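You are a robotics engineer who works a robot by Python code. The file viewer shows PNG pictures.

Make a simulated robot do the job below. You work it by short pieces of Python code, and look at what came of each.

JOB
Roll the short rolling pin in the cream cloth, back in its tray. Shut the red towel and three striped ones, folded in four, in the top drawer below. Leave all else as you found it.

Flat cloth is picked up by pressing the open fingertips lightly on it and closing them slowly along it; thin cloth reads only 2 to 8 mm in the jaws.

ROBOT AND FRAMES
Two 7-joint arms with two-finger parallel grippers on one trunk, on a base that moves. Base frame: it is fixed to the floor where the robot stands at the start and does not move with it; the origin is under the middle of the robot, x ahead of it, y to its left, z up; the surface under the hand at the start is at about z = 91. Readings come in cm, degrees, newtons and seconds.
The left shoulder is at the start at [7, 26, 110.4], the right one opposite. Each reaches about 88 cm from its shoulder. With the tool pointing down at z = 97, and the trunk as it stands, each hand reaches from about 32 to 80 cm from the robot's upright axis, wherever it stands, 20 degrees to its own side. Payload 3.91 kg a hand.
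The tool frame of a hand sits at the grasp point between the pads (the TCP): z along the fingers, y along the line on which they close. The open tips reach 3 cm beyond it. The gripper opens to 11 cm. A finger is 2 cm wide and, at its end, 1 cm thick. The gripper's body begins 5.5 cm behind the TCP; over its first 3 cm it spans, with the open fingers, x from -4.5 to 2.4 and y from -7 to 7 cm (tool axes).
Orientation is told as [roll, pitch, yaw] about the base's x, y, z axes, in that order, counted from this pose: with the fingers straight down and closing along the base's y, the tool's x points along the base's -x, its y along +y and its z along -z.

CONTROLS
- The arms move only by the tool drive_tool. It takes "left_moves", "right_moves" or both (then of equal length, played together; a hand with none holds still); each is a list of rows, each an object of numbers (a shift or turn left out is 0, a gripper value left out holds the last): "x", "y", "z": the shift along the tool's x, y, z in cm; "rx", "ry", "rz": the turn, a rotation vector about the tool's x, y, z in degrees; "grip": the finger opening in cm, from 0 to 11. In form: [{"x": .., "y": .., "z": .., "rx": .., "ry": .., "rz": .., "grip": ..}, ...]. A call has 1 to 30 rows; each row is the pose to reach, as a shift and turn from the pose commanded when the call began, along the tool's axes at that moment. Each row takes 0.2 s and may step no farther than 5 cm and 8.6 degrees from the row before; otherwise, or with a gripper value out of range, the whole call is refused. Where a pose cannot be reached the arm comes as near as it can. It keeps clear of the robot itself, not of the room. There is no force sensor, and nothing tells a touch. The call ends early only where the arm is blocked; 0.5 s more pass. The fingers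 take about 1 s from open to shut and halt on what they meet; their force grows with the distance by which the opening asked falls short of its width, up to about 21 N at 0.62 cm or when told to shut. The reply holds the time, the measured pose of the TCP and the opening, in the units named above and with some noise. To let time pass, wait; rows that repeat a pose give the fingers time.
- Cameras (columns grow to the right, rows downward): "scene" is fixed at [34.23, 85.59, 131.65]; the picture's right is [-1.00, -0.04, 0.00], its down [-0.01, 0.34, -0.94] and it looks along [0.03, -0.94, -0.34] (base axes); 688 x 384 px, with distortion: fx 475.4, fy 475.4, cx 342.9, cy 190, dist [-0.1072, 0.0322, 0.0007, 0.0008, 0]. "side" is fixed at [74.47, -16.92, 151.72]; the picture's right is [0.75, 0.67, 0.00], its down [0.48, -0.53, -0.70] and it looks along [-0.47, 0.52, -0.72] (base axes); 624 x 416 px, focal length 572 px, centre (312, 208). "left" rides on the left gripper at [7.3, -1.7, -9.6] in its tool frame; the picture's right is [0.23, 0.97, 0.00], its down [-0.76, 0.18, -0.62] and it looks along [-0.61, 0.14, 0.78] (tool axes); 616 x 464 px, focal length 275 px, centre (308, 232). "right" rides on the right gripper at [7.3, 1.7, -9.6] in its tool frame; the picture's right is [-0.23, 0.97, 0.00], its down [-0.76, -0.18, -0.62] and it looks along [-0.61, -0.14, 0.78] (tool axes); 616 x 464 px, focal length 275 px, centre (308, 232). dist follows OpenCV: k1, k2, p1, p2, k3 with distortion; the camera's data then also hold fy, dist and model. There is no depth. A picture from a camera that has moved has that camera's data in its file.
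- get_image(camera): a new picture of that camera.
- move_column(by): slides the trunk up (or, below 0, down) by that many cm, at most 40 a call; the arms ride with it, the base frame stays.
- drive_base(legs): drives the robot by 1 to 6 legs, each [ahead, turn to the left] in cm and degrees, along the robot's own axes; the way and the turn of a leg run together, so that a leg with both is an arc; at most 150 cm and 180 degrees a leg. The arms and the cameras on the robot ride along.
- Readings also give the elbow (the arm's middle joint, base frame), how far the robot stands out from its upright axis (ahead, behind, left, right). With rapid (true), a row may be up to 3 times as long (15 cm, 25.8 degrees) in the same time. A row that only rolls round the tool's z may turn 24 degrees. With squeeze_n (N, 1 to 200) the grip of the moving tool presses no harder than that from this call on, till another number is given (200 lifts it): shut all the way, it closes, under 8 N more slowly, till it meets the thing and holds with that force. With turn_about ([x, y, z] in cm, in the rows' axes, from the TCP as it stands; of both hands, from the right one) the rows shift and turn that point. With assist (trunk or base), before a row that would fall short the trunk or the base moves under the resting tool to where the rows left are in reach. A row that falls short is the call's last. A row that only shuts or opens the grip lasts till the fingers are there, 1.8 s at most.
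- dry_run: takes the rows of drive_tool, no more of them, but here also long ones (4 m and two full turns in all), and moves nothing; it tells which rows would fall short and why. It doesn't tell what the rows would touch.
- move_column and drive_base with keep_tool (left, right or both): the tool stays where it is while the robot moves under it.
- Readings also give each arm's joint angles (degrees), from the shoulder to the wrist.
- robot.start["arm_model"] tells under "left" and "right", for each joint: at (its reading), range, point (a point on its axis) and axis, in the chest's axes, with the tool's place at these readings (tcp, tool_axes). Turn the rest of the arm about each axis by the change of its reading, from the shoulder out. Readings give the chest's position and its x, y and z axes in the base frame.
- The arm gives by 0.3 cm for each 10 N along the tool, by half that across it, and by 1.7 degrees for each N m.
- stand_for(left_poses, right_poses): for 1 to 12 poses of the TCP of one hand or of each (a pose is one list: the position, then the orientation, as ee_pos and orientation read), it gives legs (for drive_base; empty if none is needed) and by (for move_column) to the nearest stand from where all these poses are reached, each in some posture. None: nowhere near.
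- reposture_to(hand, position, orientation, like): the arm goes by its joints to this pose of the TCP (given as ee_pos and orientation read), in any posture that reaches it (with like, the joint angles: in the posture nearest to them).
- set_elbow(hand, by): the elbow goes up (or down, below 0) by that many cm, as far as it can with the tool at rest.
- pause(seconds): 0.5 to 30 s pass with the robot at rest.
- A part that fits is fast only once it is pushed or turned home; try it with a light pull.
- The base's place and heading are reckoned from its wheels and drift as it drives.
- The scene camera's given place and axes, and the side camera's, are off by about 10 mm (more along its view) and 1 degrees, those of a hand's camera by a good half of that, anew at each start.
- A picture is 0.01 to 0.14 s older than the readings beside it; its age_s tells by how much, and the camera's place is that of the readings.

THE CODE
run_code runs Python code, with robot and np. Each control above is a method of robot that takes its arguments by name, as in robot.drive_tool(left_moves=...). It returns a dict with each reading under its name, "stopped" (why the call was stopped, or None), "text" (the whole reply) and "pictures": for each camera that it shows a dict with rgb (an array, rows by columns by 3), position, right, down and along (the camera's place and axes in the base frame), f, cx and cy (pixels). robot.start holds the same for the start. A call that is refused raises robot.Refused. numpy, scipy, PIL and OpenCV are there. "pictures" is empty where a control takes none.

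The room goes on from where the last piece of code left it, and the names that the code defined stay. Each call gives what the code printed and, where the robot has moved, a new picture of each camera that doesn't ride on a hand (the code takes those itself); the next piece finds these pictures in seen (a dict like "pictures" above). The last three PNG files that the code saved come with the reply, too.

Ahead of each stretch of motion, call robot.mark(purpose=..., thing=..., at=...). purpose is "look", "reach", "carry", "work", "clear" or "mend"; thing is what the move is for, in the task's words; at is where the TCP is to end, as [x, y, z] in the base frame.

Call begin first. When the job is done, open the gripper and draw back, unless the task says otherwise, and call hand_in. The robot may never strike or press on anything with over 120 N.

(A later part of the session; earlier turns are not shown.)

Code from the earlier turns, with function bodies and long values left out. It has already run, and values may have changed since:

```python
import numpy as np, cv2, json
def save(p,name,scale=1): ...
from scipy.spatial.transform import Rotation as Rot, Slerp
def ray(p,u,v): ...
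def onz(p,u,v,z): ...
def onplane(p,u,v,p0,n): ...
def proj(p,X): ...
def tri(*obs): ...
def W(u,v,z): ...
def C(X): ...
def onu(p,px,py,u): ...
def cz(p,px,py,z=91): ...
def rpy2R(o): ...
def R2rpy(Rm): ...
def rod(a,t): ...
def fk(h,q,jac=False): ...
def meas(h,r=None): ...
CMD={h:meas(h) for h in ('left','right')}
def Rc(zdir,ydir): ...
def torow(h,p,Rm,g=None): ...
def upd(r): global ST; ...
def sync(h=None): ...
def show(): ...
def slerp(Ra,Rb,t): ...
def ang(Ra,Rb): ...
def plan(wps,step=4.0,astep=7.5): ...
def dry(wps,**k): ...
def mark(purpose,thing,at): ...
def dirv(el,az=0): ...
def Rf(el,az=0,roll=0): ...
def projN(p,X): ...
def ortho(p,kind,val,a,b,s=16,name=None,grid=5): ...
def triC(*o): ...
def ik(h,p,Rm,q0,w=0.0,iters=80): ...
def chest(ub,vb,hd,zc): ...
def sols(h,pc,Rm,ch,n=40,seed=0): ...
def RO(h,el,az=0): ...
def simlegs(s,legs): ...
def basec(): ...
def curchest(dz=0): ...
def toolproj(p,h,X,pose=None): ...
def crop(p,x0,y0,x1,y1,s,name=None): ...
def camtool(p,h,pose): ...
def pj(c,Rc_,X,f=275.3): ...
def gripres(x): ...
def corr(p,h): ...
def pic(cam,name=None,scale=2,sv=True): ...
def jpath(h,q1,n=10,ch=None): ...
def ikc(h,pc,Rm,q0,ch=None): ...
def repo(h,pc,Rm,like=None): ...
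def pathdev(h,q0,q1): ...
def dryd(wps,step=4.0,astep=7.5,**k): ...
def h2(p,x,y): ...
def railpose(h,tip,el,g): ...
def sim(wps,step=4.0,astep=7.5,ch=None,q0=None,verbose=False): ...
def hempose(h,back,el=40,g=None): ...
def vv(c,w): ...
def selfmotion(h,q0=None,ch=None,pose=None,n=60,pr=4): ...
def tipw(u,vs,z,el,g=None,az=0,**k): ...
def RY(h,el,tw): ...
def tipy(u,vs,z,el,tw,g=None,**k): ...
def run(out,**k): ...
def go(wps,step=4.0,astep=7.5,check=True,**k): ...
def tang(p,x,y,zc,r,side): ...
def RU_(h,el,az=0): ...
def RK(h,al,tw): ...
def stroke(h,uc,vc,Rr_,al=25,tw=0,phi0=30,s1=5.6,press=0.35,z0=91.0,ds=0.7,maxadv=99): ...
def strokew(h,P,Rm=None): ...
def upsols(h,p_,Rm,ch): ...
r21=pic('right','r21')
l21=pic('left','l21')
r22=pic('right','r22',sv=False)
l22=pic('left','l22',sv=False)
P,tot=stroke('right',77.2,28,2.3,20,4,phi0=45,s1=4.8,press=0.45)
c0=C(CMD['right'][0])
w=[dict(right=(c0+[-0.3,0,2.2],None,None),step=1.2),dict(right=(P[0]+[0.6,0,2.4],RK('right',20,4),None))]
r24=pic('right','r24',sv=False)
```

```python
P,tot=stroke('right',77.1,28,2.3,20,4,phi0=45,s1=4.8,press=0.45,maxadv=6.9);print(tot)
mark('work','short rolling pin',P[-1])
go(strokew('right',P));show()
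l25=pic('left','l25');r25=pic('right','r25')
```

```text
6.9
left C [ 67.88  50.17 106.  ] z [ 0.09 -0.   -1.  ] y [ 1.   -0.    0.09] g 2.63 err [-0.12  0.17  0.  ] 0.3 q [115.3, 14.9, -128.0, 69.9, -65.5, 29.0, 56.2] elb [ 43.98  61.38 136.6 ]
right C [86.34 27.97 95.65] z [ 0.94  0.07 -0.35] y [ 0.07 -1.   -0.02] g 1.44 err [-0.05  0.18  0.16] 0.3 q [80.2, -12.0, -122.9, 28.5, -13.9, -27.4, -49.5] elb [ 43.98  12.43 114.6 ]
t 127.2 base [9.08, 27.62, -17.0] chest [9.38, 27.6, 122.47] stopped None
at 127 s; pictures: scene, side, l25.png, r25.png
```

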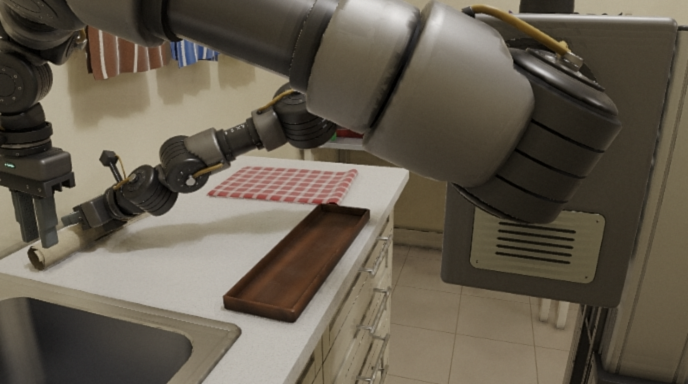

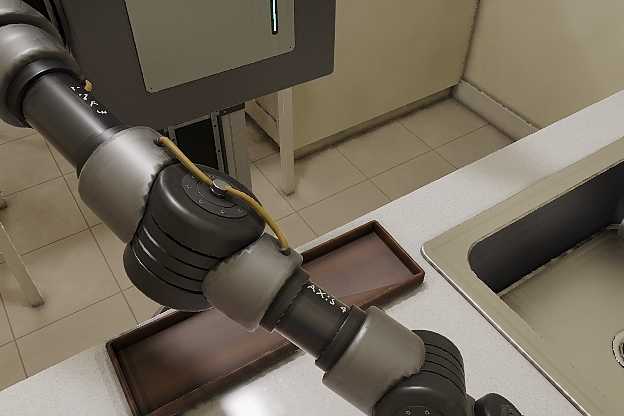

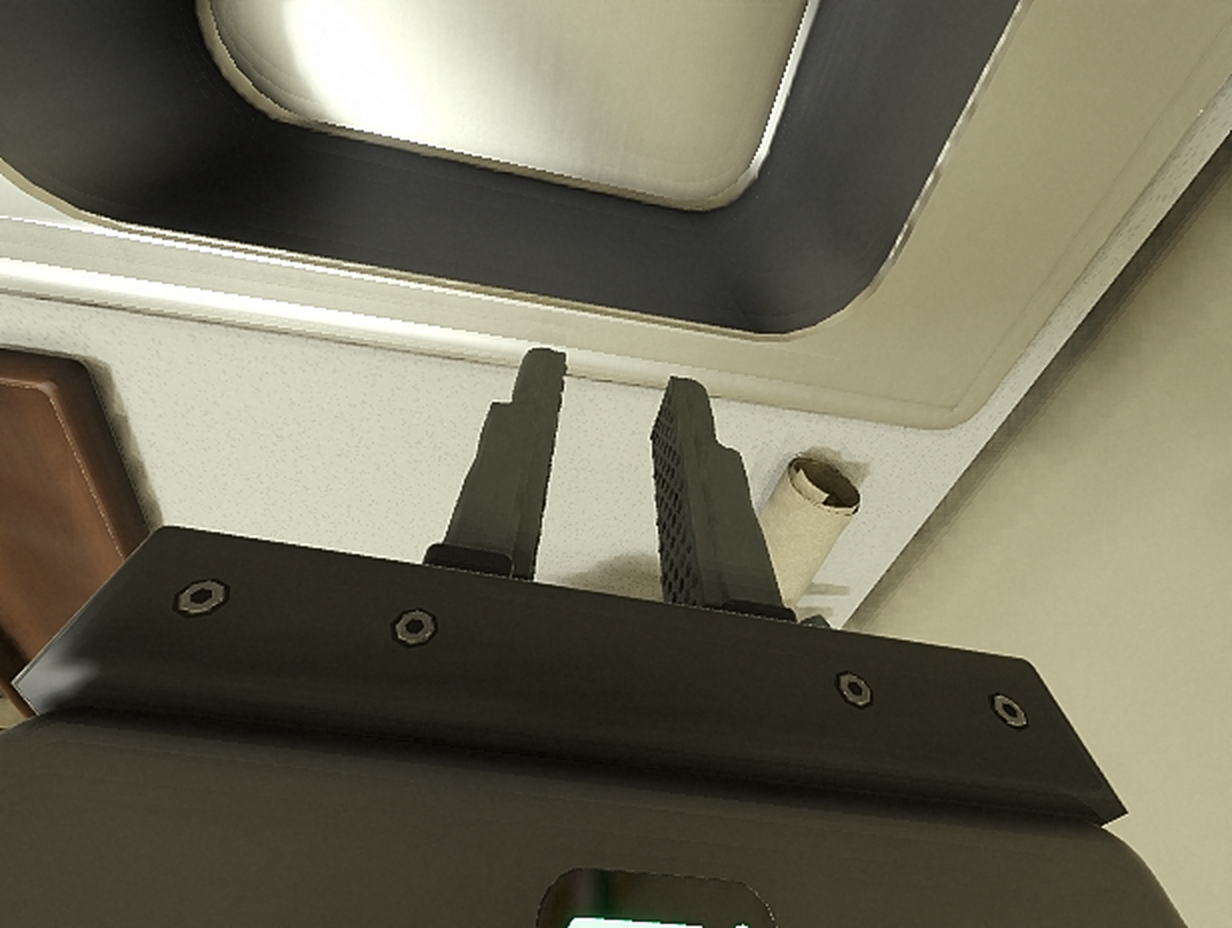

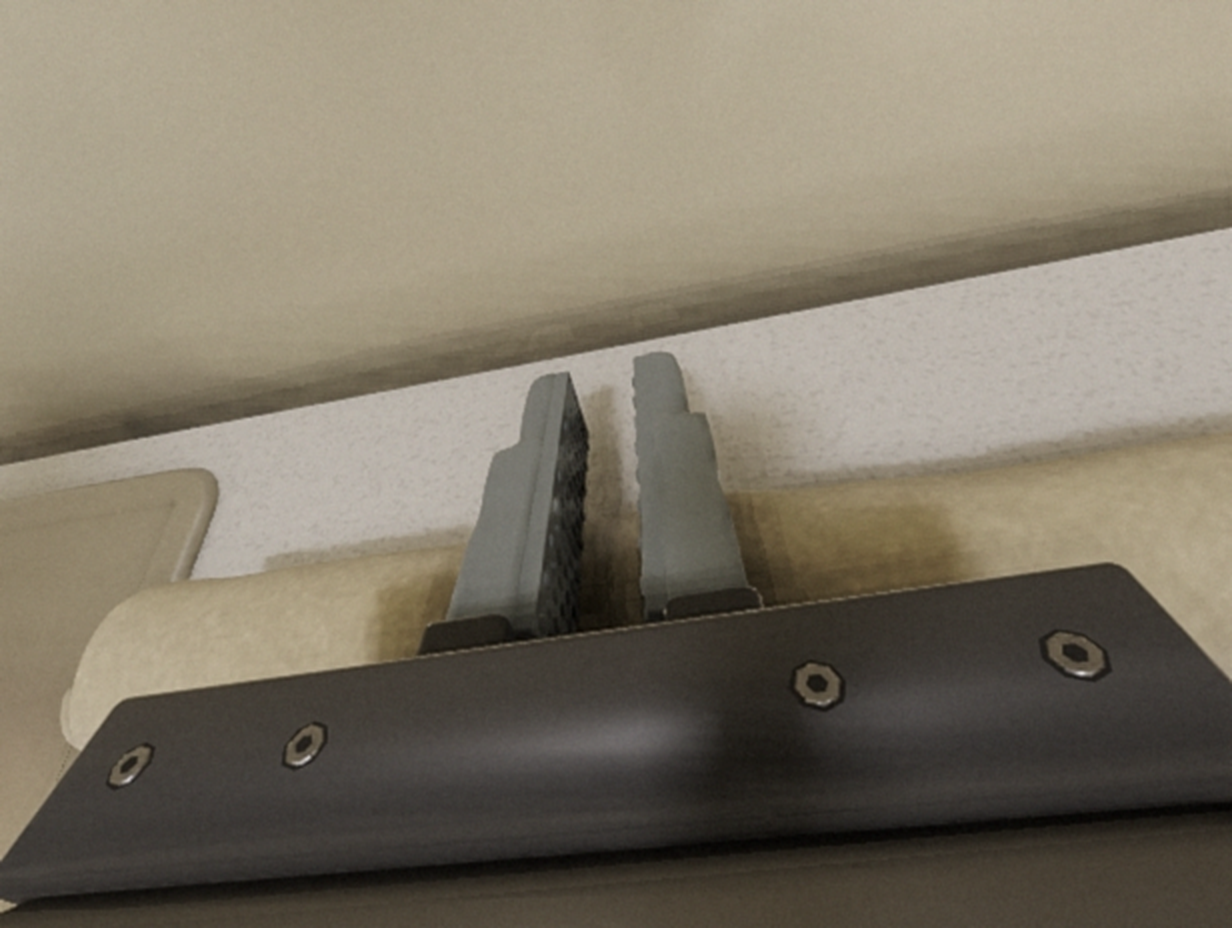

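```python
print('L near',tang(l25,788,470,93.3,2.3,-1),tang(l25,762,515,93.3,2.3,-1),'far',tang(l25,855,515,93.3,2.3,1),tang(l25,800,598,93.3,2.3,1))
print('R far',tang(r25,300,566,93.3,2.3,1),tang(r25,800,485,93.3,2.3,1),tang(r25,1200,440,93.3,2.3,1))
def RZ_(a): return Rot.from_euler('z',a,degrees=True).as_matrix()
def gripR(tilt,tw,az=3.5): return RZ_(az)@RY('right',-90+tilt,tw)
def gripP(c,Rm,e): return np.array(c)+C(Rm[:,2])*(e-3)
c0=C(CMD['right'][0])
for tilt,tw in((30,15),(33,15),(36,15),(33,20),(30,22)):
    Rg=gripR(tilt,tw)
    w=[dict(right=(c0+[-0.5,0,2.3],None,None),step=1.2),dict(right=(gripP((83.4,27.3,93.3),Rg,-4.5),Rg,6.5)),dict(right=(gripP((83.4,27.3,93.3),Rg,0.5),Rg,None))]
    print(tilt,tw,dry(w))
```

```text
L near (np.float64(83.74), np.float64(41.3)) (np.float64(83.68), np.float64(37.8)) far (np.float64(83.41), np.float64(38.7)) (np.float64(83.63), np.float64(30.6))
R far (np.float64(83.18), np.float64(37.1)) (np.float64(83.8), np.float64(24.0)) (np.float64(83.77), np.float64(16.2))
30 15 every row is in reach
33 15 every row is in reach
36 15 every row is in reach
33 20 every row is in reach
30 22 every row is in reach
at 127 s; pictures: scene, side
```

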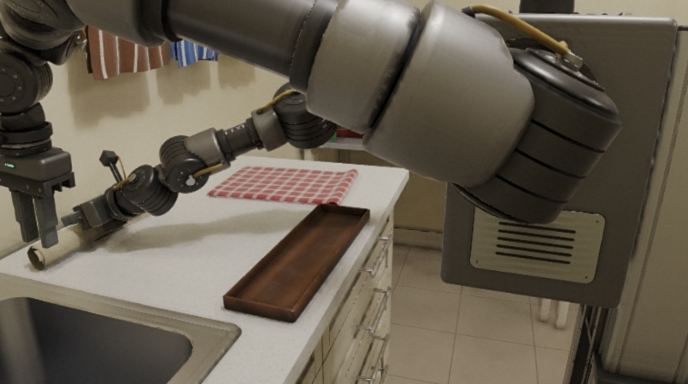

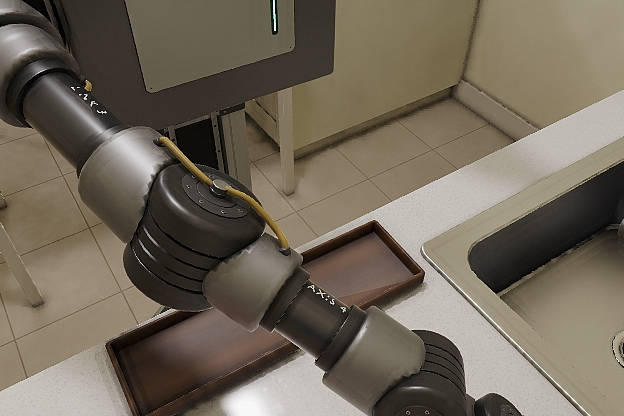

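```python
for tilt,tw in((24,12),(26,12),(28,12),(28,15),(30,15)):
    Rg=gripR(tilt,tw,2)
    w=[dict(right=(c0+[-0.5,0,2.5],None,None),step=1.3),dict(right=((81,26.5,101.5),slerp(CMD['right'][1],Rg,0.55),4)),dict(right=(gripP((83.4,27.3,93.3),Rg,-4.5),Rg,6.5)),dict(right=(gripP((83.6,27.3,93.3),Rg,0.6),Rg,None))]
    t=dryd(w);print(tilt,tw,t)
    if t[1].startswith('every'): break
sim(w)
mark('reach','short rolling pin',gripP((83.4,27.3,93.3),Rg,0.5))
go(w[:3]);show()
l26=pic('left','l26');r26=pic('right','r26')
```

```text
24 12 (19, 'right hand would fall short: row 19 (row 19: the arm is stretched; short by 2.7 cm and 0.0 degrees; no clear posture reaches the last pose from here; it does with the base 10.0 cm ahead and 0.0 to the left; with assist the robot looks for a place from which the rows are in reach)')
26 12 (19, 'right hand would fall short: row 19 (row 19: the arm is stretched; short by 1.5 cm and 0.0 degrees; no clear posture reaches the last pose from here; it does with the base 10.0 cm ahead and 0.0 to the left; with assist the robot looks for a place from which the rows are in reach)')
28 12 (19, 'right hand would fall short: row 19 (row 19: the arm is stretched; short by 0.6 cm and 0.0 degrees; the last pose is in reach with the trunk moved by -5.0 cm; with assist the robot looks for a place from which the rows are in reach)')
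28 15 (19, 'right hand would fall short: row 19 (row 19: the arm is stretched; short by 0.4 cm and 0.0 degrees; the last pose is in reach with the trunk moved by -5.0 cm; with assist the robot looks for a place from which the rows are in reach)')
30 15 (19, 'every row is in reach')
right rows 19 ikerr 0.0 margin 5 min z elbow 116 w5 108 w6 103 max u w5 68 w6 73 end q [ 76. -15.  -4.  10. -14. -53. -68.] elb [ 44.  12. 116.]
left C [ 67.94  50.1  105.97] z [ 0.09 -0.   -1.  ] y [ 1.   -0.    0.09] g 2.63 err [-0.06  0.1  -0.03] 0.2 q [115.5, 14.9, -128.0, 69.8, -65.7, 29.2, 56.1] elb [ 43.98  61.38 136.5 ]
right C [79.79 25.31 99.51] z [ 0.47  0.28 -0.84] y [-0.87 -0.03 -0.49] g 6.51 err [-0.05  0.07 -0.06] 0.4 q [84.0, -6.3, -56.1, 20.2, -59.8, -25.6, 0.3] elb [ 45.52   8.7  120.1 ]
t 131.1 base [9.08, 27.62, -17.0] chest [9.44, 27.51, 122.26] stopped None
at 131 s; pictures: scene, side, l26.png, r26.png
```

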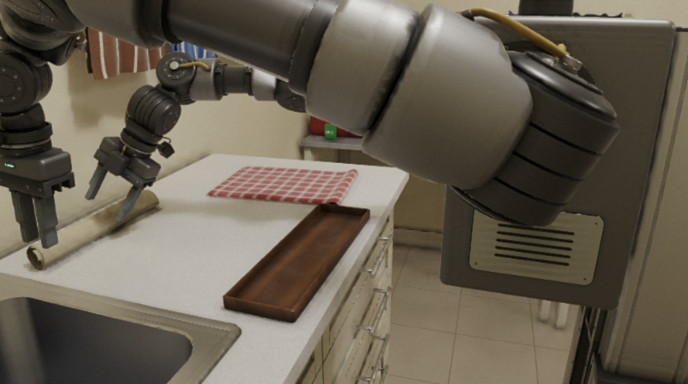

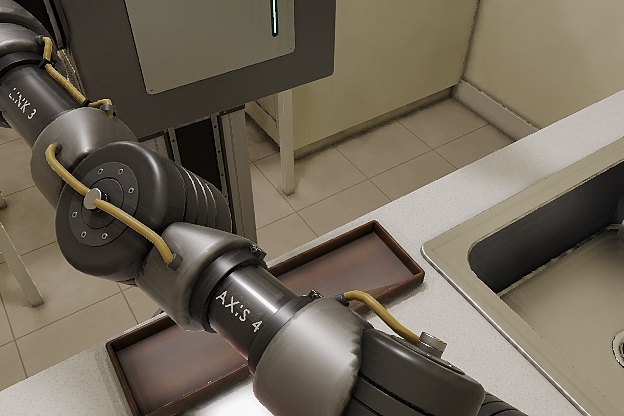

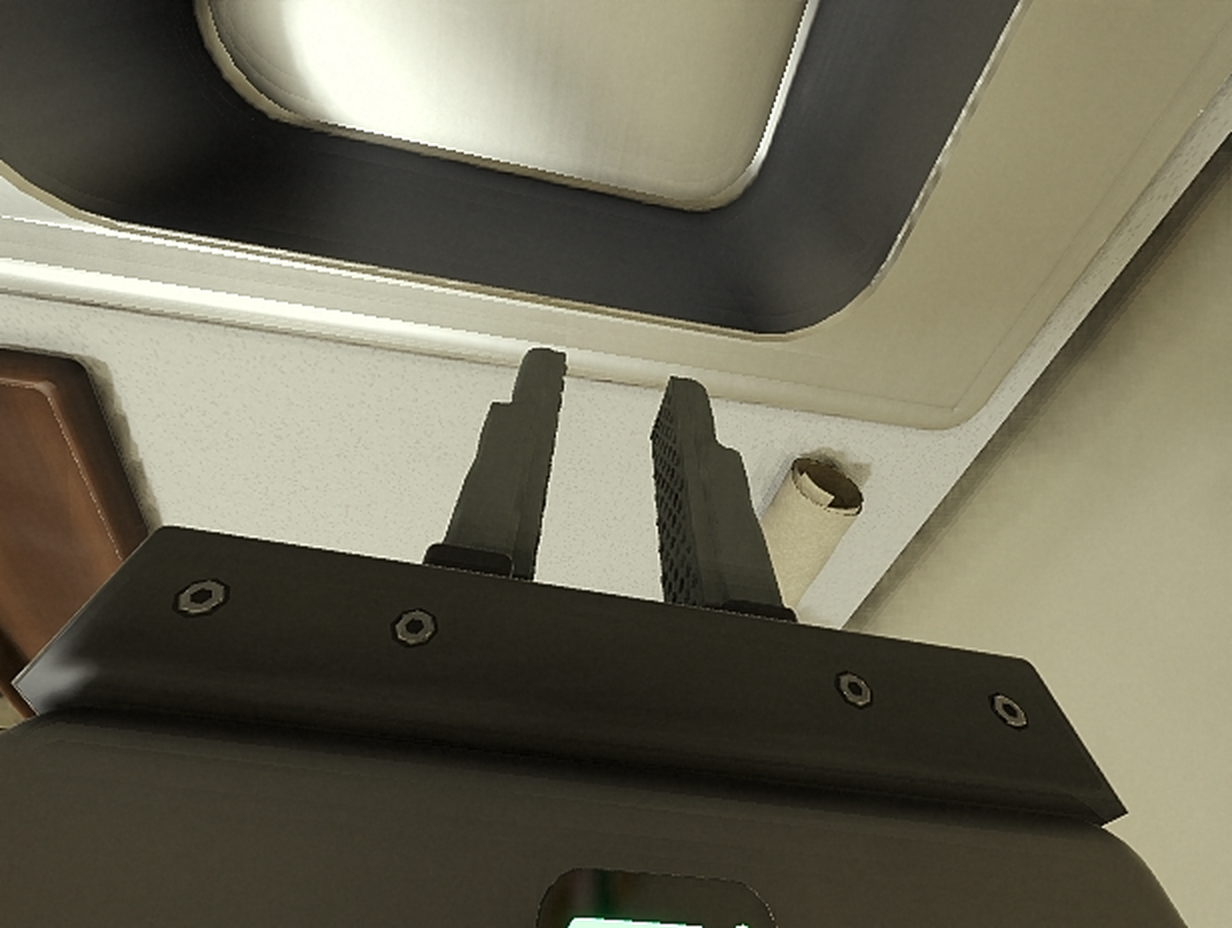

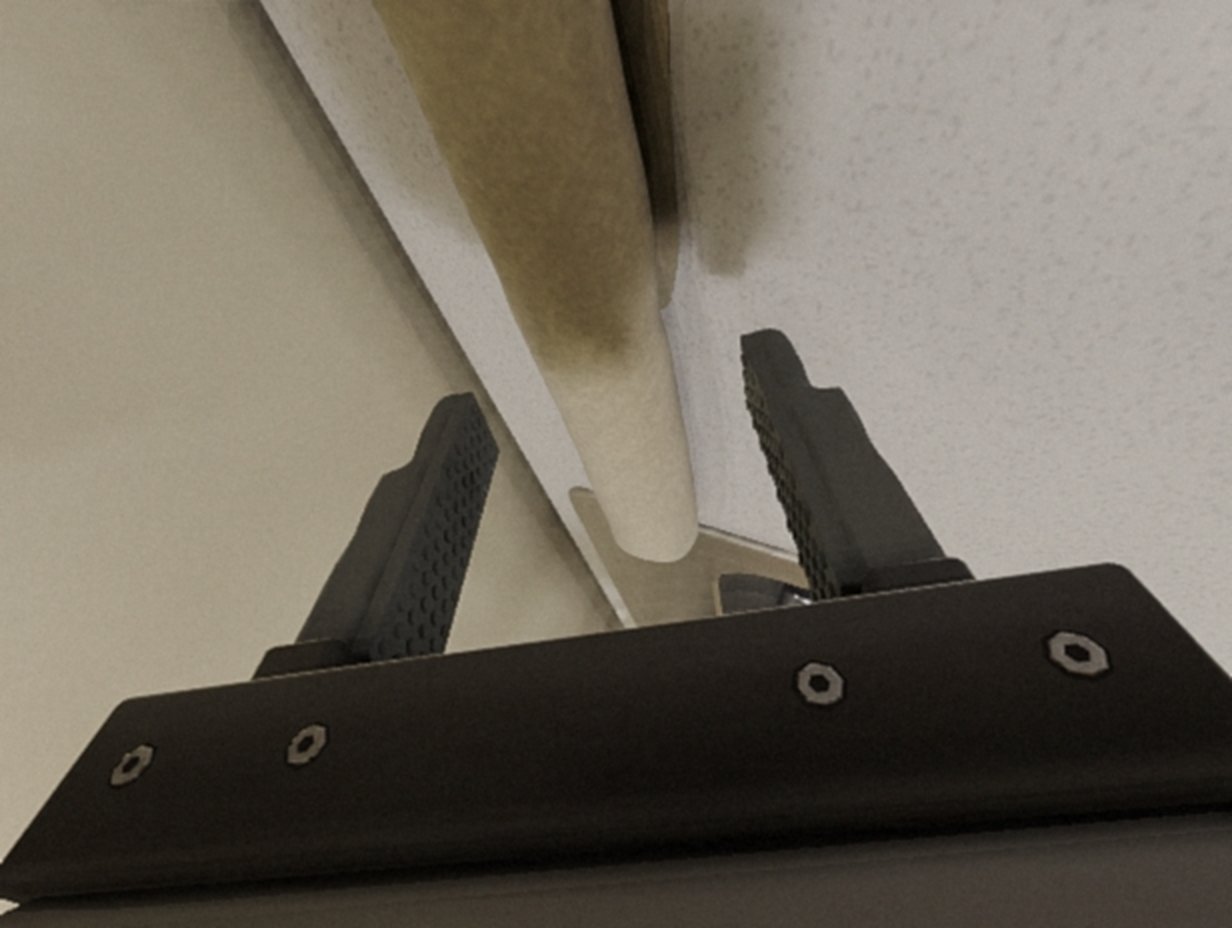

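```python
print('far',[tang(r26,*a,93.25,2.25,1) for a in((378,2),(440,150),(500,280),(555,400),(612,535))])
print('near',[tang(r26,*a,93.25,2.25,-1) for a in((612,2),(640,150),(660,300),(680,400),(698,520))])
print('belly',[cz(*h2(r26,*a),91.2) for a in((668,2),(675,150),(678,250))])
print('L',tang(l26,790,470,93.25,2.25,-1),tang(l26,858,518,93.25,2.25,1),tang(l26,802,612,93.25,2.25,1), 'left end',cz(*h2(l26,826,484),93.25))
crop(l26,370,210,450,290,10,'a');
```

```text
far [(np.float64(83.86), np.float64(19.2)), (np.float64(83.93), np.float64(22.4)), (np.float64(83.82), np.float64(26.6)), (np.float64(83.67), np.float64(32.6)), (np.float64(83.69), np.float64(44.9))]
near [(np.float64(83.94), np.float64(19.5)), (np.float64(83.81), np.float64(22.2)), (np.float64(83.9), np.float64(26.4)), (np.float64(83.71), np.float64(30.7)), (np.float64(83.68), np.float64(39.3))]
belly [array([81.19, 20.2 , 91.2 ]), array([81.37, 23.26, 91.2 ]), array([81.6 , 26.21, 91.2 ])]
L (np.float64(83.85), np.float64(41.3)) (np.float64(83.84), np.float64(38.5)) (np.float64(84.57), np.float64(29.1)) left end [83.64 40.68 93.25]
at 131 s; pictures: a.png
```

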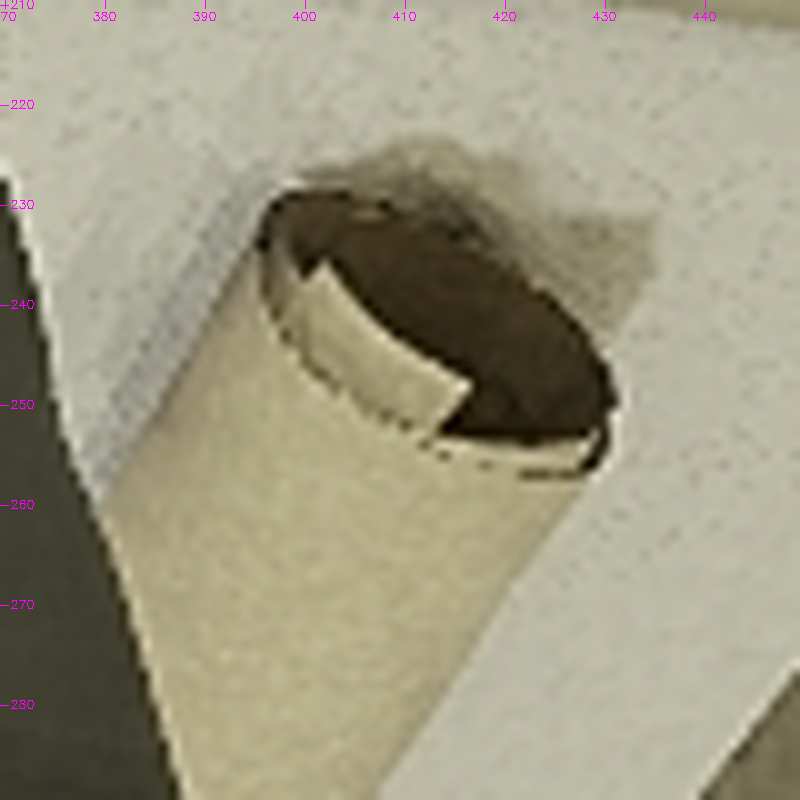

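```python
Rg=gripR(31,14,0.7);cc=np.array([83.85,26.7,93.25]);nn=-C(Rg[:,1]);print(nn)
w=[dict(right=(gripP(cc+0.5*nn,Rg,-2.5),Rg,5.9),step=1.3),dict(right=(gripP(cc+0.5*nn,Rg,0.3),Rg,None),step=0.8),dict(right=(gripP(cc,Rg,0.55),Rg,4.3),n=4),dict(right=(None,None,0))]
sim(w)
go(w);show()
r27=pic('right','r27')
```

```text
[0.86 0.01 0.52]
right rows 11 ikerr 0.0 margin 5 min z elbow 117 w5 112 w6 111 max u w5 68 w6 73 end q [ 77. -14. -13.   9. -22. -50. -55.] elb [ 45.  12. 117.]
left C [ 67.9   50.12 105.99] z [ 0.09 -0.   -1.  ] y [ 1.   -0.    0.09] g 2.63 err [-0.1   0.12 -0.01] 0.3 q [115.5, 14.9, -128.0, 69.8, -65.7, 29.2, 56.1] elb [ 43.98  61.38 136.5 ]
right C [82.55 26.23 95.44] z [ 0.5   0.25 -0.83] y [-0.86 -0.01 -0.52] g 4.18 err [-0.09  0.14  0.15] 0.3 q [71.8, -13.7, -9.6, 19.3, -19.8, -56.2, -58.9] elb [ 44.15  11.43 113.7 ]
t 133.9 base [9.08, 27.62, -17.0] chest [9.39, 27.54, 122.25] stopped None
at 134 s; pictures: scene, side, r27.png
```

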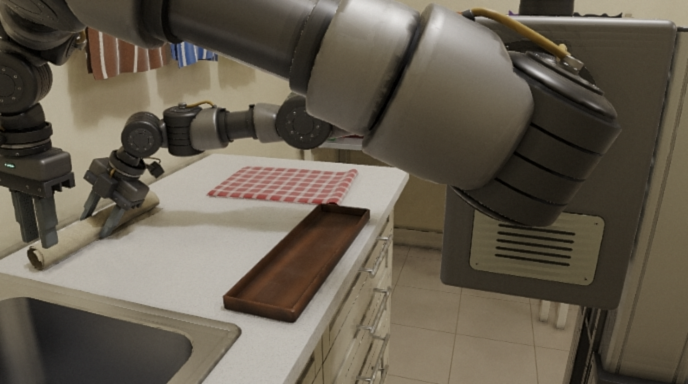

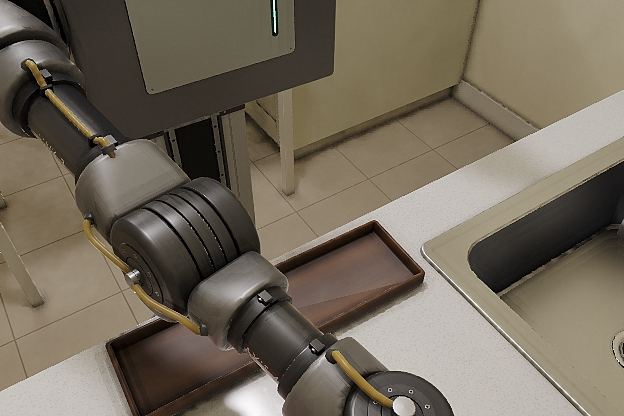

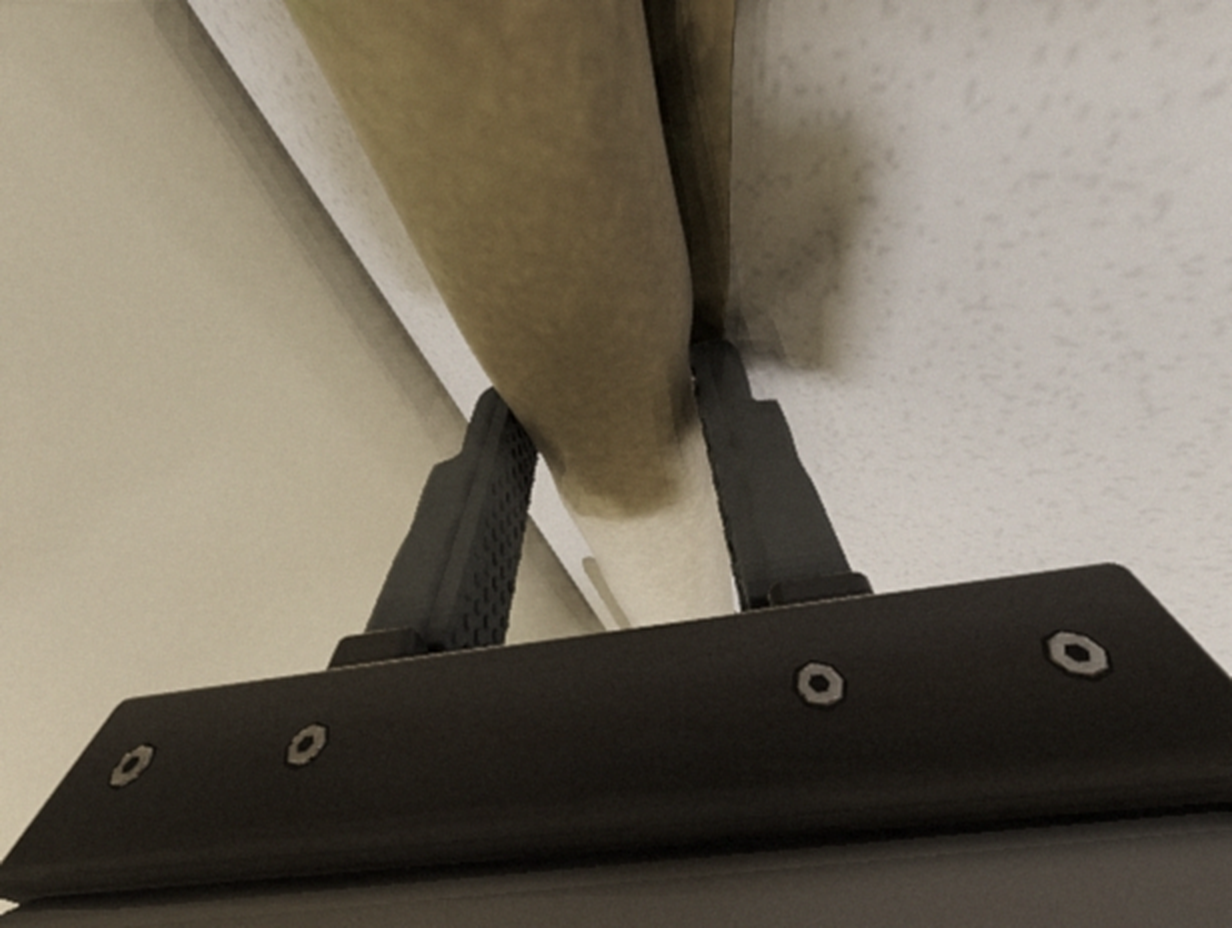

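```python
def rollw(c,tilt,az,**k):
    Rm=gripR(tilt,14,az);return dict(right=(gripP(c,Rm,0.55),Rm,None),**k)
w=[rollw((83,26.6,94.3),30,0.7,step=0.7),rollw((70,24.5,94.6),18,0,step=2.5),rollw((56,22.5,95.3),8,-0.5,step=3)]
sim(w)
mark('carry','short rolling pin',gripP((40.2,21,93.8),gripR(8,14,-0.8),0.55))
go(w);show()
r28=pic('right','r28');l28=pic('left','l28')
```

```text
right rows 13 ikerr 7.3 margin 0 min z elbow 95 w5 109 w6 112 max u w5 67 w6 73 end q [  34.  -20.   -8.  105.   -0. -115.  -75.] elb [31. 15. 95.]
Traceback (most recent call last):
  File "code66", line 7, in <module>
    go(w);show()
    ~~^^^
  File "code48", line 7, in go
    if not t.startswith('every'): raise RuntimeError('not run: '+t)
                                  ^^^^^^^^^^^^^^^^^^^^^^^^^^^^^^^^^
RuntimeError: not run: right hand would fall short: row 8, 9, 10, 11, 12, 13 (row 8: the arm would meet the robot's body; short by 1.9 cm and 2.0 degrees; another posture of the arm reaches the last pose; with assist the robot looks for a place from which the rows are in reach)
at 134 s; pictures: scene, side
```

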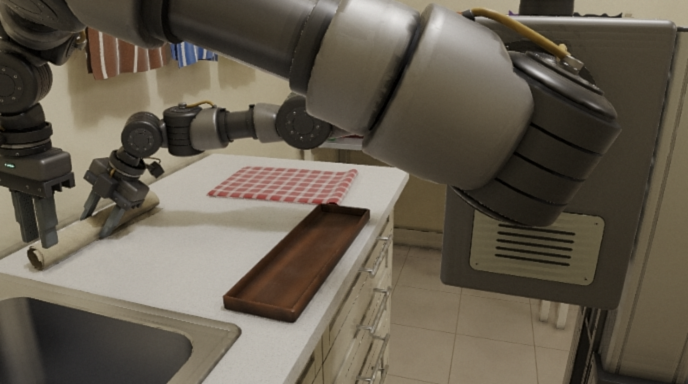

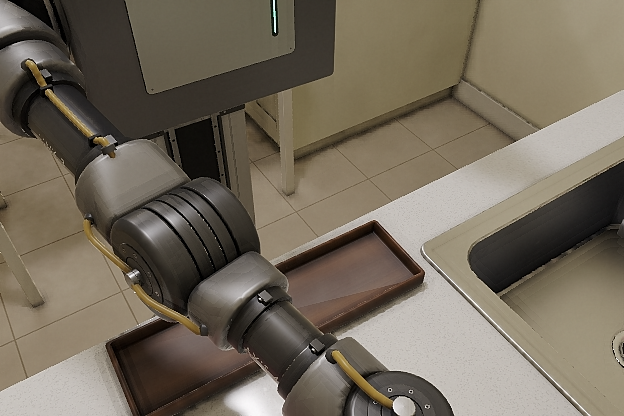

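```python
w=[rollw((83.3,26.6,94.2),31,0.7,step=0.6),rollw((80.5,26.2,94.5),31,0.5,step=1.5)]
Q=sim(w);selfmotion('right',Q['right'],n=40)
go(w)
r=upd(robot.set_elbow(hand='right',by=16));print(r['stopped']);show()
w=[rollw((70,24.5,94.8),20,0,step=2.5),rollw((56,22.5,95.5),8,-0.5,step=3)]
sim(w);print(dryd(w))
r28=pic('right','r28')
```

```text
right rows 4 ikerr 0.0 margin 10 min z elbow 107 w5 111 w6 112 max u w5 67 w6 73 end q [ 61. -11. -10.  45. -32. -71. -47.] elb [ 42.  10. 107.]
    [ 61. -11. -10.  45. -32. -71. -47.] [ 42.  10. 107.]
    [ 65.  -8. -18.  40. -43. -63. -31.] [ 43.   8. 109.]
    [ 70.  -6. -30.  35. -51. -53. -17.] [ 44.   7. 112.]
    [ 75.  -4. -45.  31. -56. -41.  -5.] [ 45.   7. 115.]
    [ 80.  -4. -61.  29. -57. -28.   7.] [ 45.   7. 117.]
    [ 84.  -4. -77.  30. -56. -16.  18.] [ 46.   7. 119.]
    [ 87.  -4. -93.  34. -53.  -4.  31.] [ 46.   7. 120.]
    [  91.   -4. -109.   38.  -46.    5.   43.] [ 46.   7. 122.]
    [  95.   -5. -124.   43.  -38.   12.   57.] [ 46.   8. 124.]
    [  99.   -7. -139.   46.  -27.   17.   70.] [ 45.   8. 126.]
   limit [ 101.   -8. -146.   48.  -21.   18.   77.] [ 45.   9. 127.]
None
left C [ 67.96  50.16 105.93] z [ 0.09 -0.   -1.  ] y [ 1.   -0.    0.09] g 2.63 err [-0.04  0.16 -0.07] 0.2 q [115.2, 14.9, -128.1, 70.0, -65.3, 28.9, 56.3] elb [ 43.98  61.38 136.7 ]
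right C [79.18 25.83 96.48] z [ 0.49  0.25 -0.83] y [-0.86 -0.01 -0.51] g 4.14 err [-0.1   0.24 -0.06] 0.4 q [91.2, -3.9, -110.1, 38.5, -45.8, 5.3, 44.0] elb [ 45.77   7.42 122.4 ]
t 137.9 base [9.08, 27.62, -17.0] chest [9.47, 27.56, 122.61] stopped None
right rows 10 ikerr 0.0 margin 15 min z elbow 123 w5 119 w6 113 max u w5 65 w6 68 end q [ 95.  18. -97.  99. -69.  -1.  80.] elb [ 45.  -7. 126.]
(10, 'every row is in reach')
at 138 s; pictures: scene, side, r28.png
```

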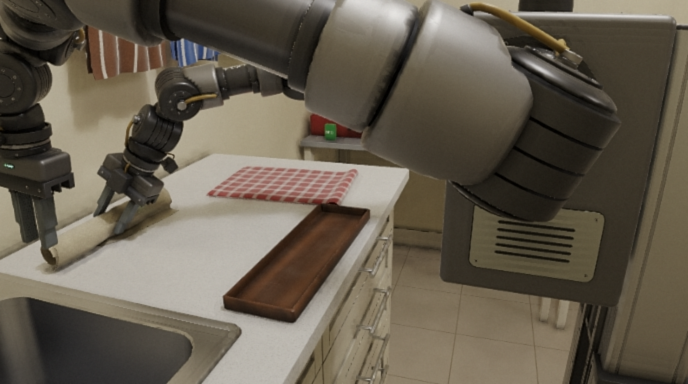

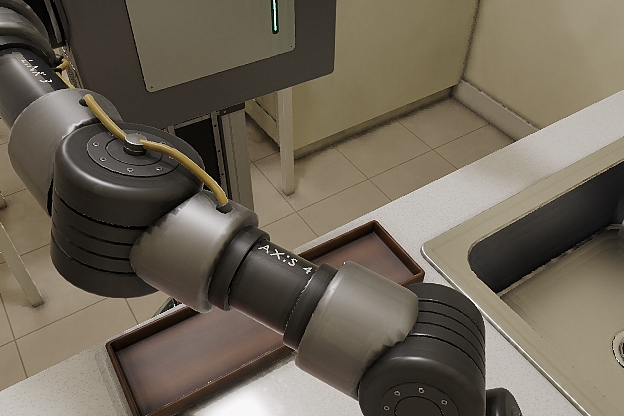

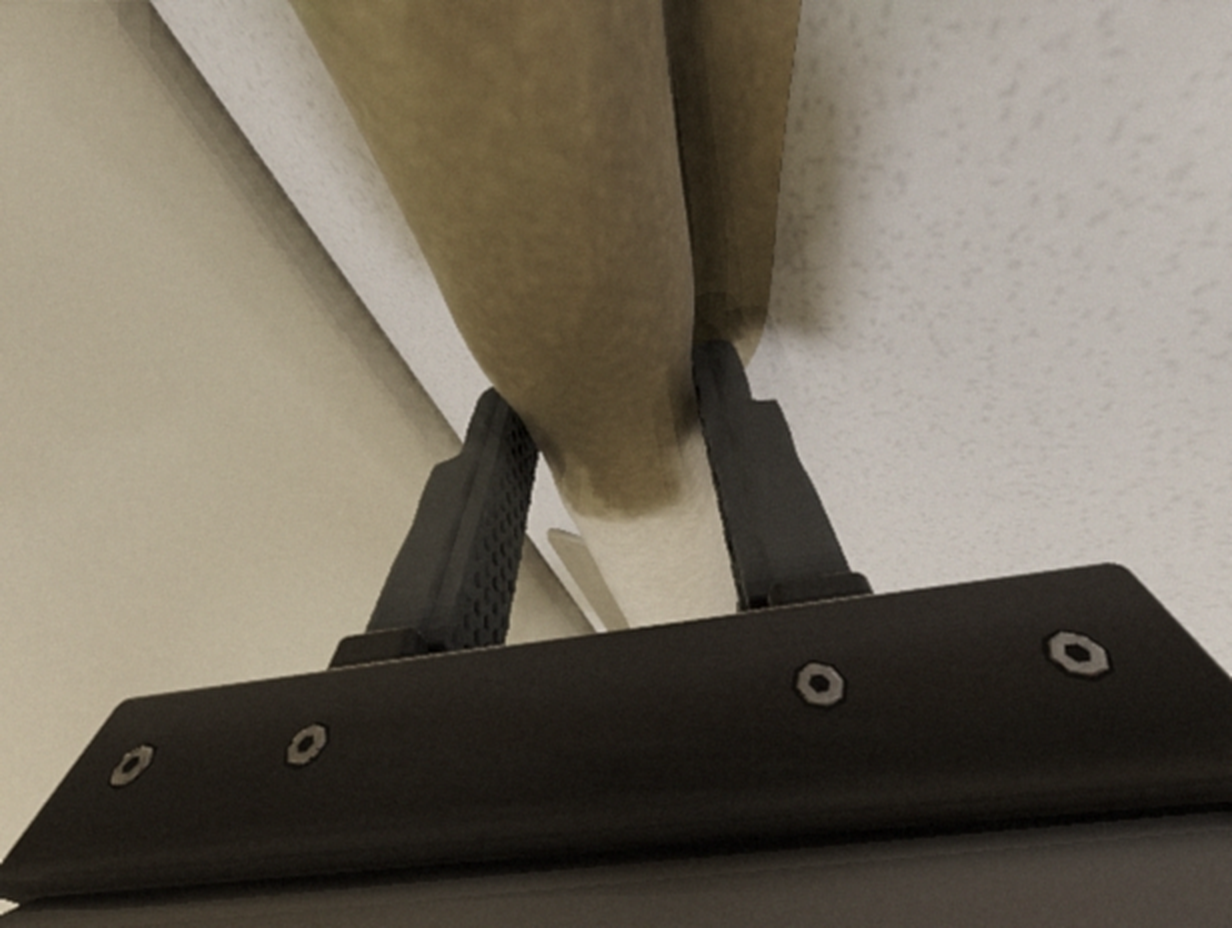

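```python
w=[rollw((70,24.5,96),20,0,step=2.5),rollw((56,22.5,98),5,-0.5,step=3)]
go(w);show()
r29=pic('right','r29');l29=pic('left','l29',sv=False)
crop(seen['scene'],130,170,290,300,8,'a');crop(seen['side'],240,230,624,416,3,'b');
```

```text
left C [ 67.97  50.1  105.97] z [ 0.09 -0.   -1.  ] y [ 1.   -0.    0.09] g 2.63 err [-0.03  0.1  -0.03] 0.2 q [115.6, 14.8, -128.6, 70.0, -65.1, 29.4, 56.4] elb [ 43.88  61.36 136.7 ]
right C [ 55.76  21.88 100.48] z [ 0.08  0.24 -0.97] y [-1.    0.   -0.08] g 4.14 err [-0.03 -0.03  0.11] 0.4 q [99.8, 17.3, -97.9, 96.8, -69.0, 6.8, 79.7] elb [ 44.47  -6.32 128.2 ]
t 140.5 base [9.08, 27.62, -17.0] chest [9.46, 27.49, 122.34] stopped None
at 141 s; pictures: scene, side, r29.png, a.png, b.png
```

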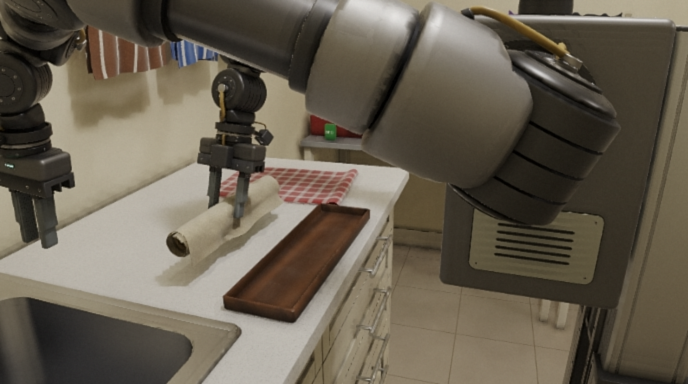

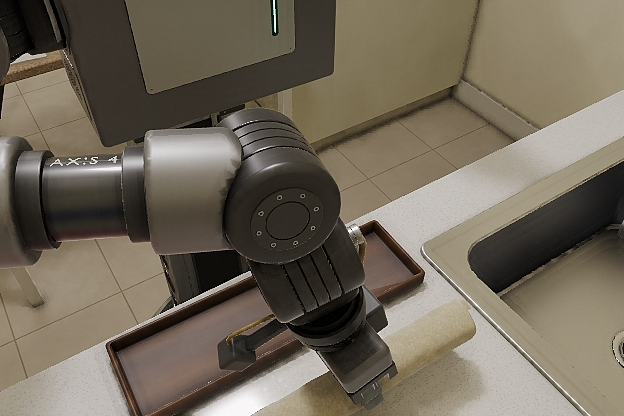

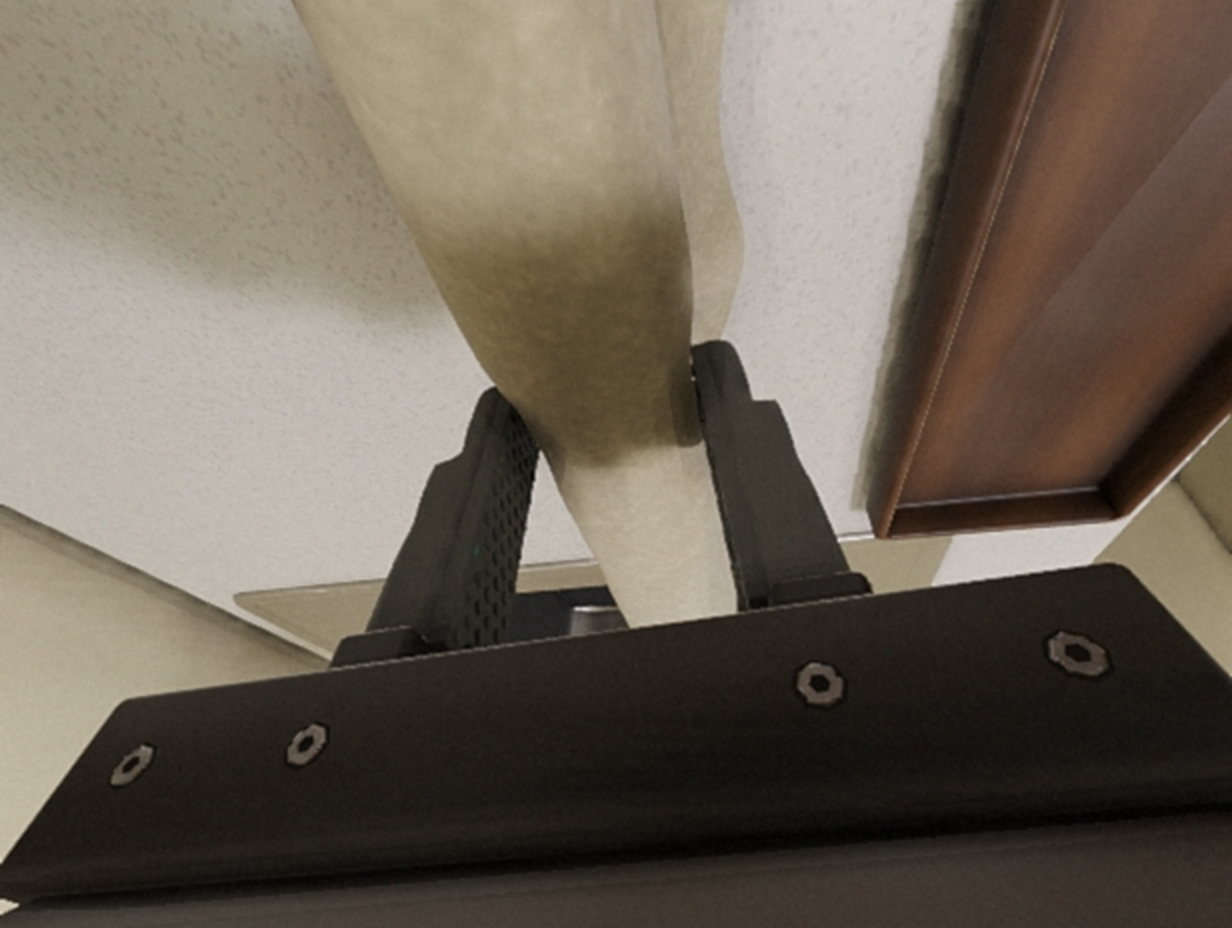

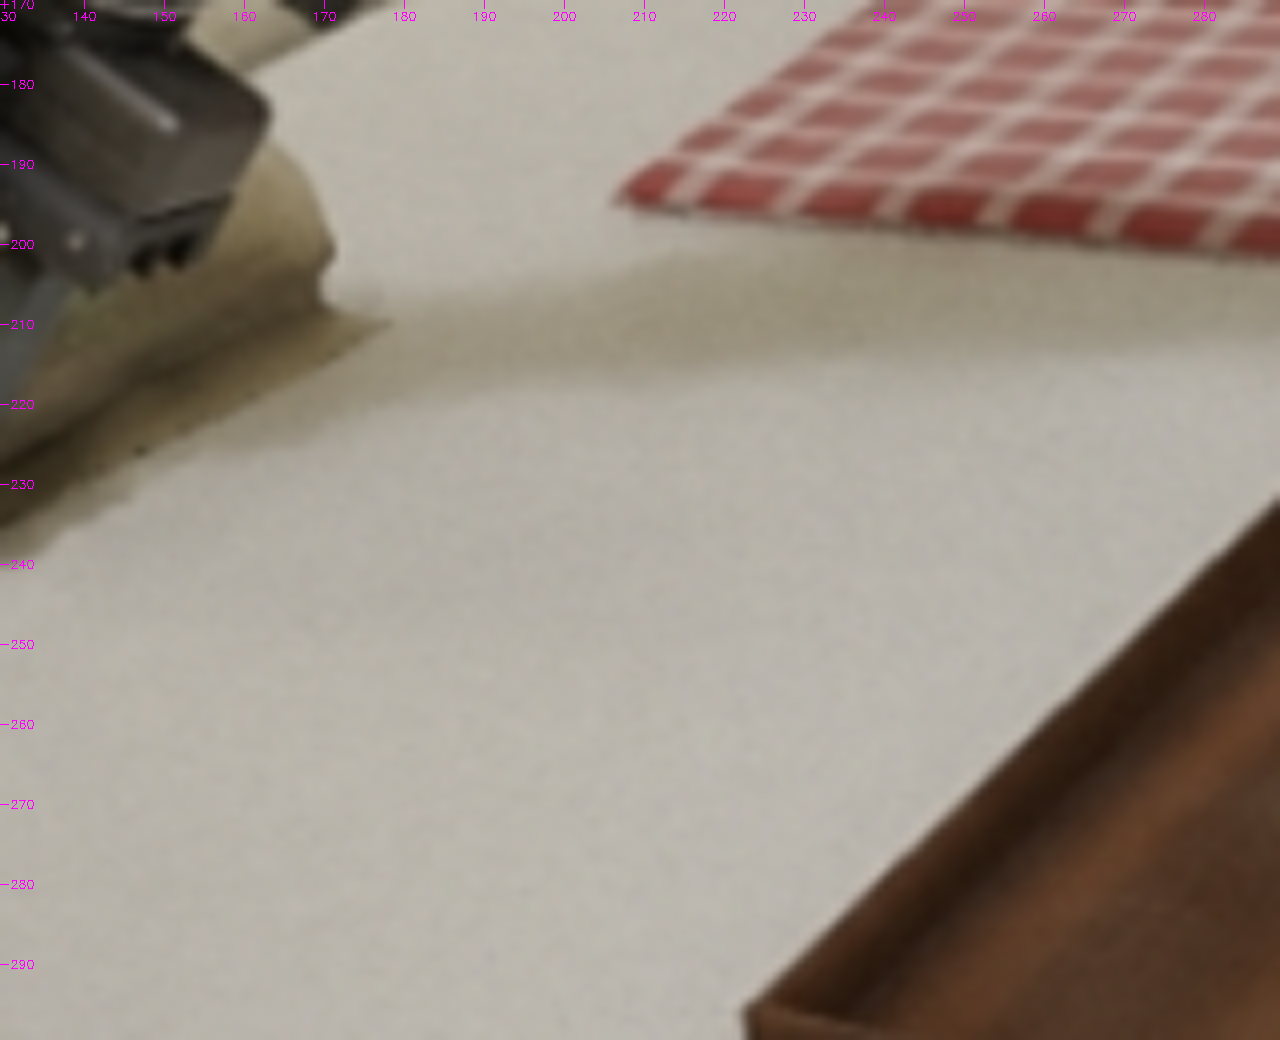

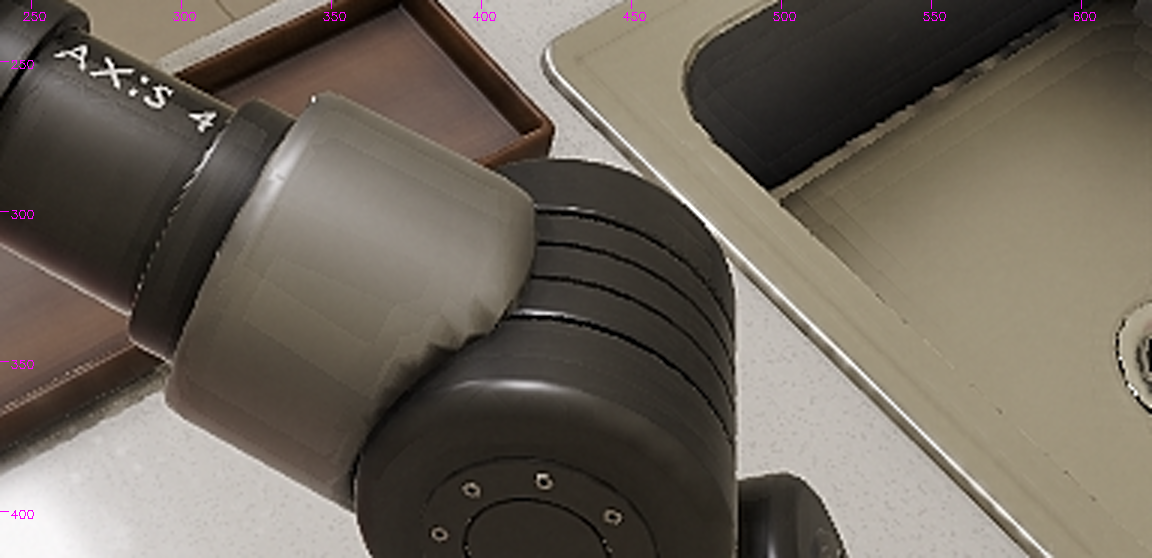

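```python
S=pic('scene');crop(S,150,165,300,275,9,'a')
print([onu(S,*a,54) for a in((188,268),(222,243),(281,205))],[onu(S,*a,56) for a in((177,243),(266,185))])
```

```text
[array([54.  , 35.65, 94.45]), array([54.  , 25.22, 94.06]), array([54.  , -0.08, 91.86])] [array([56.  , 35.01, 98.3 ]), array([56.  ,  2.86, 97.46])]
at 141 s; pictures: a.png
```

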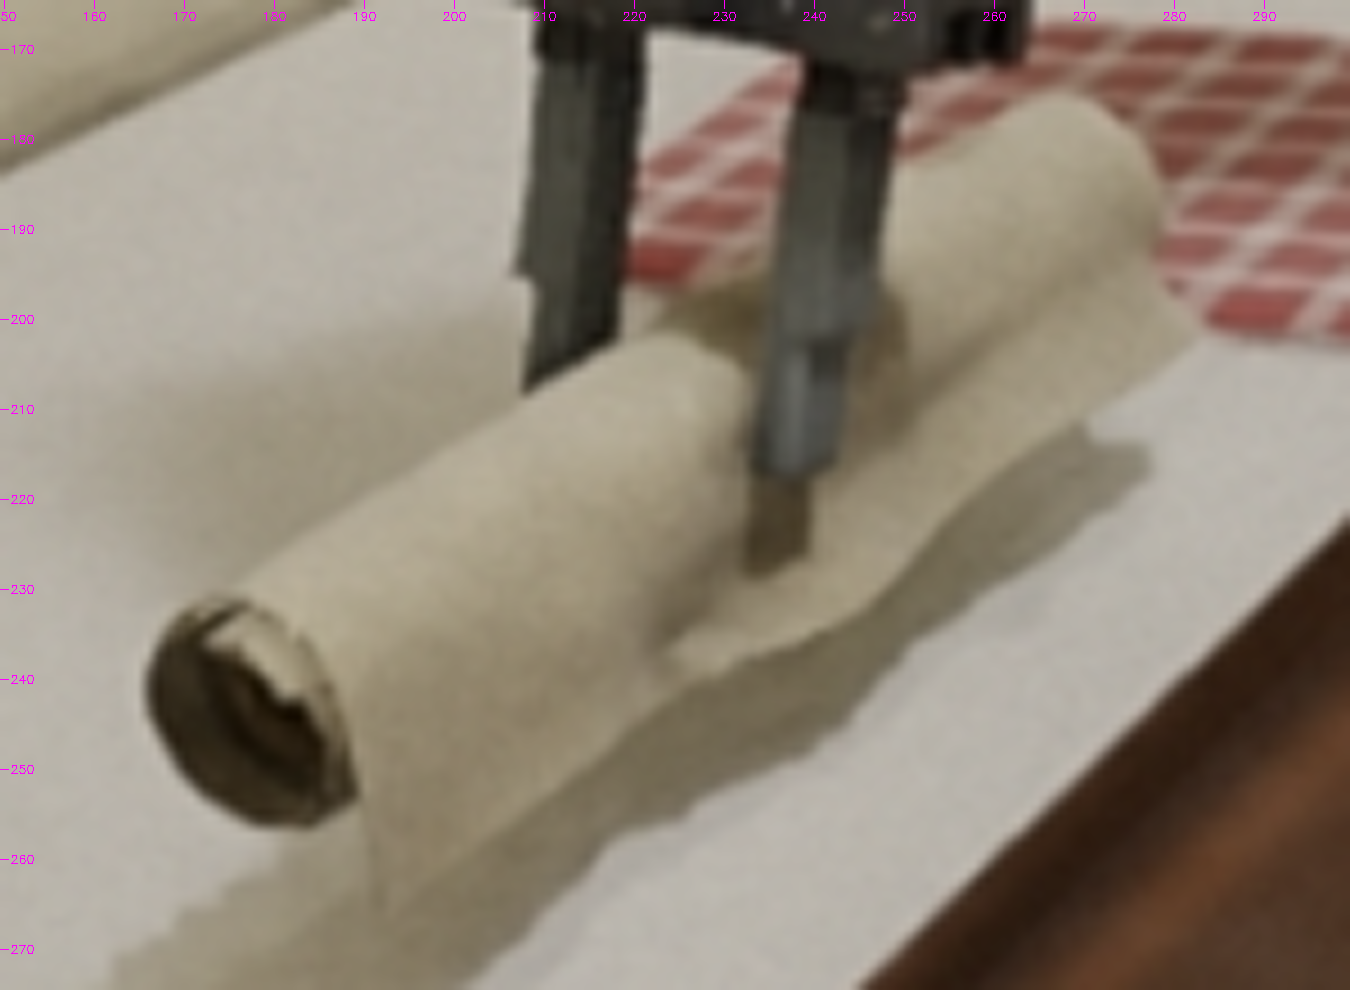

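```python
for tl in (22,16,10):
    w=[rollw((47.5,21.3,97),tl,-0.8,step=2.5),rollw((42.6,21,96.2),tl,-0.8,step=1.3),rollw((42.3,21,95.0),tl,-0.8,step=0.6),rollw((40.4,21,94.15),tl,-0.8,step=0.6),rollw((39.9,21,93.8),tl-4,-0.8,step=0.3)]
    t=dryd(w);print(tl,t)
    if t[1].startswith('every'): break
sim(w)
go(w);show()
r30=pic('right','r30');S=pic('scene');crop(S,215,185,385,325,7,'a');
```

```text
22 (17, 'every row is in reach')
right rows 17 ikerr 0.1 margin 0 min z elbow 127 w5 121 w6 113 max u w5 49 w6 50 end q [  99.   13. -105.  142.  -75.  -27.  125.] elb [ 45.  -3. 127.]
left C [ 67.94  50.12 105.96] z [ 0.09 -0.   -1.  ] y [ 1.   -0.    0.09] g 2.63 err [-0.06  0.12 -0.04] 0.2 q [115.7, 14.8, -128.6, 70.0, -65.1, 29.5, 56.4] elb [ 43.88  61.36 136.7 ]
right C [39.1  20.47 96.22] z [ 0.3   0.24 -0.92] y [-0.95  0.01 -0.31] g 4.14 err [-0.06  0.05  0.16] 0.3 q [103.9, 11.5, -110.4, 142.2, -67.2, -27.5, 123.9] elb [ 44.82  -2.69 130.3 ]
t 145.0 base [9.08, 27.62, -17.0] chest [9.44, 27.53, 122.28] stopped None
at 145 s; pictures: scene, side, r30.png, a.png
```

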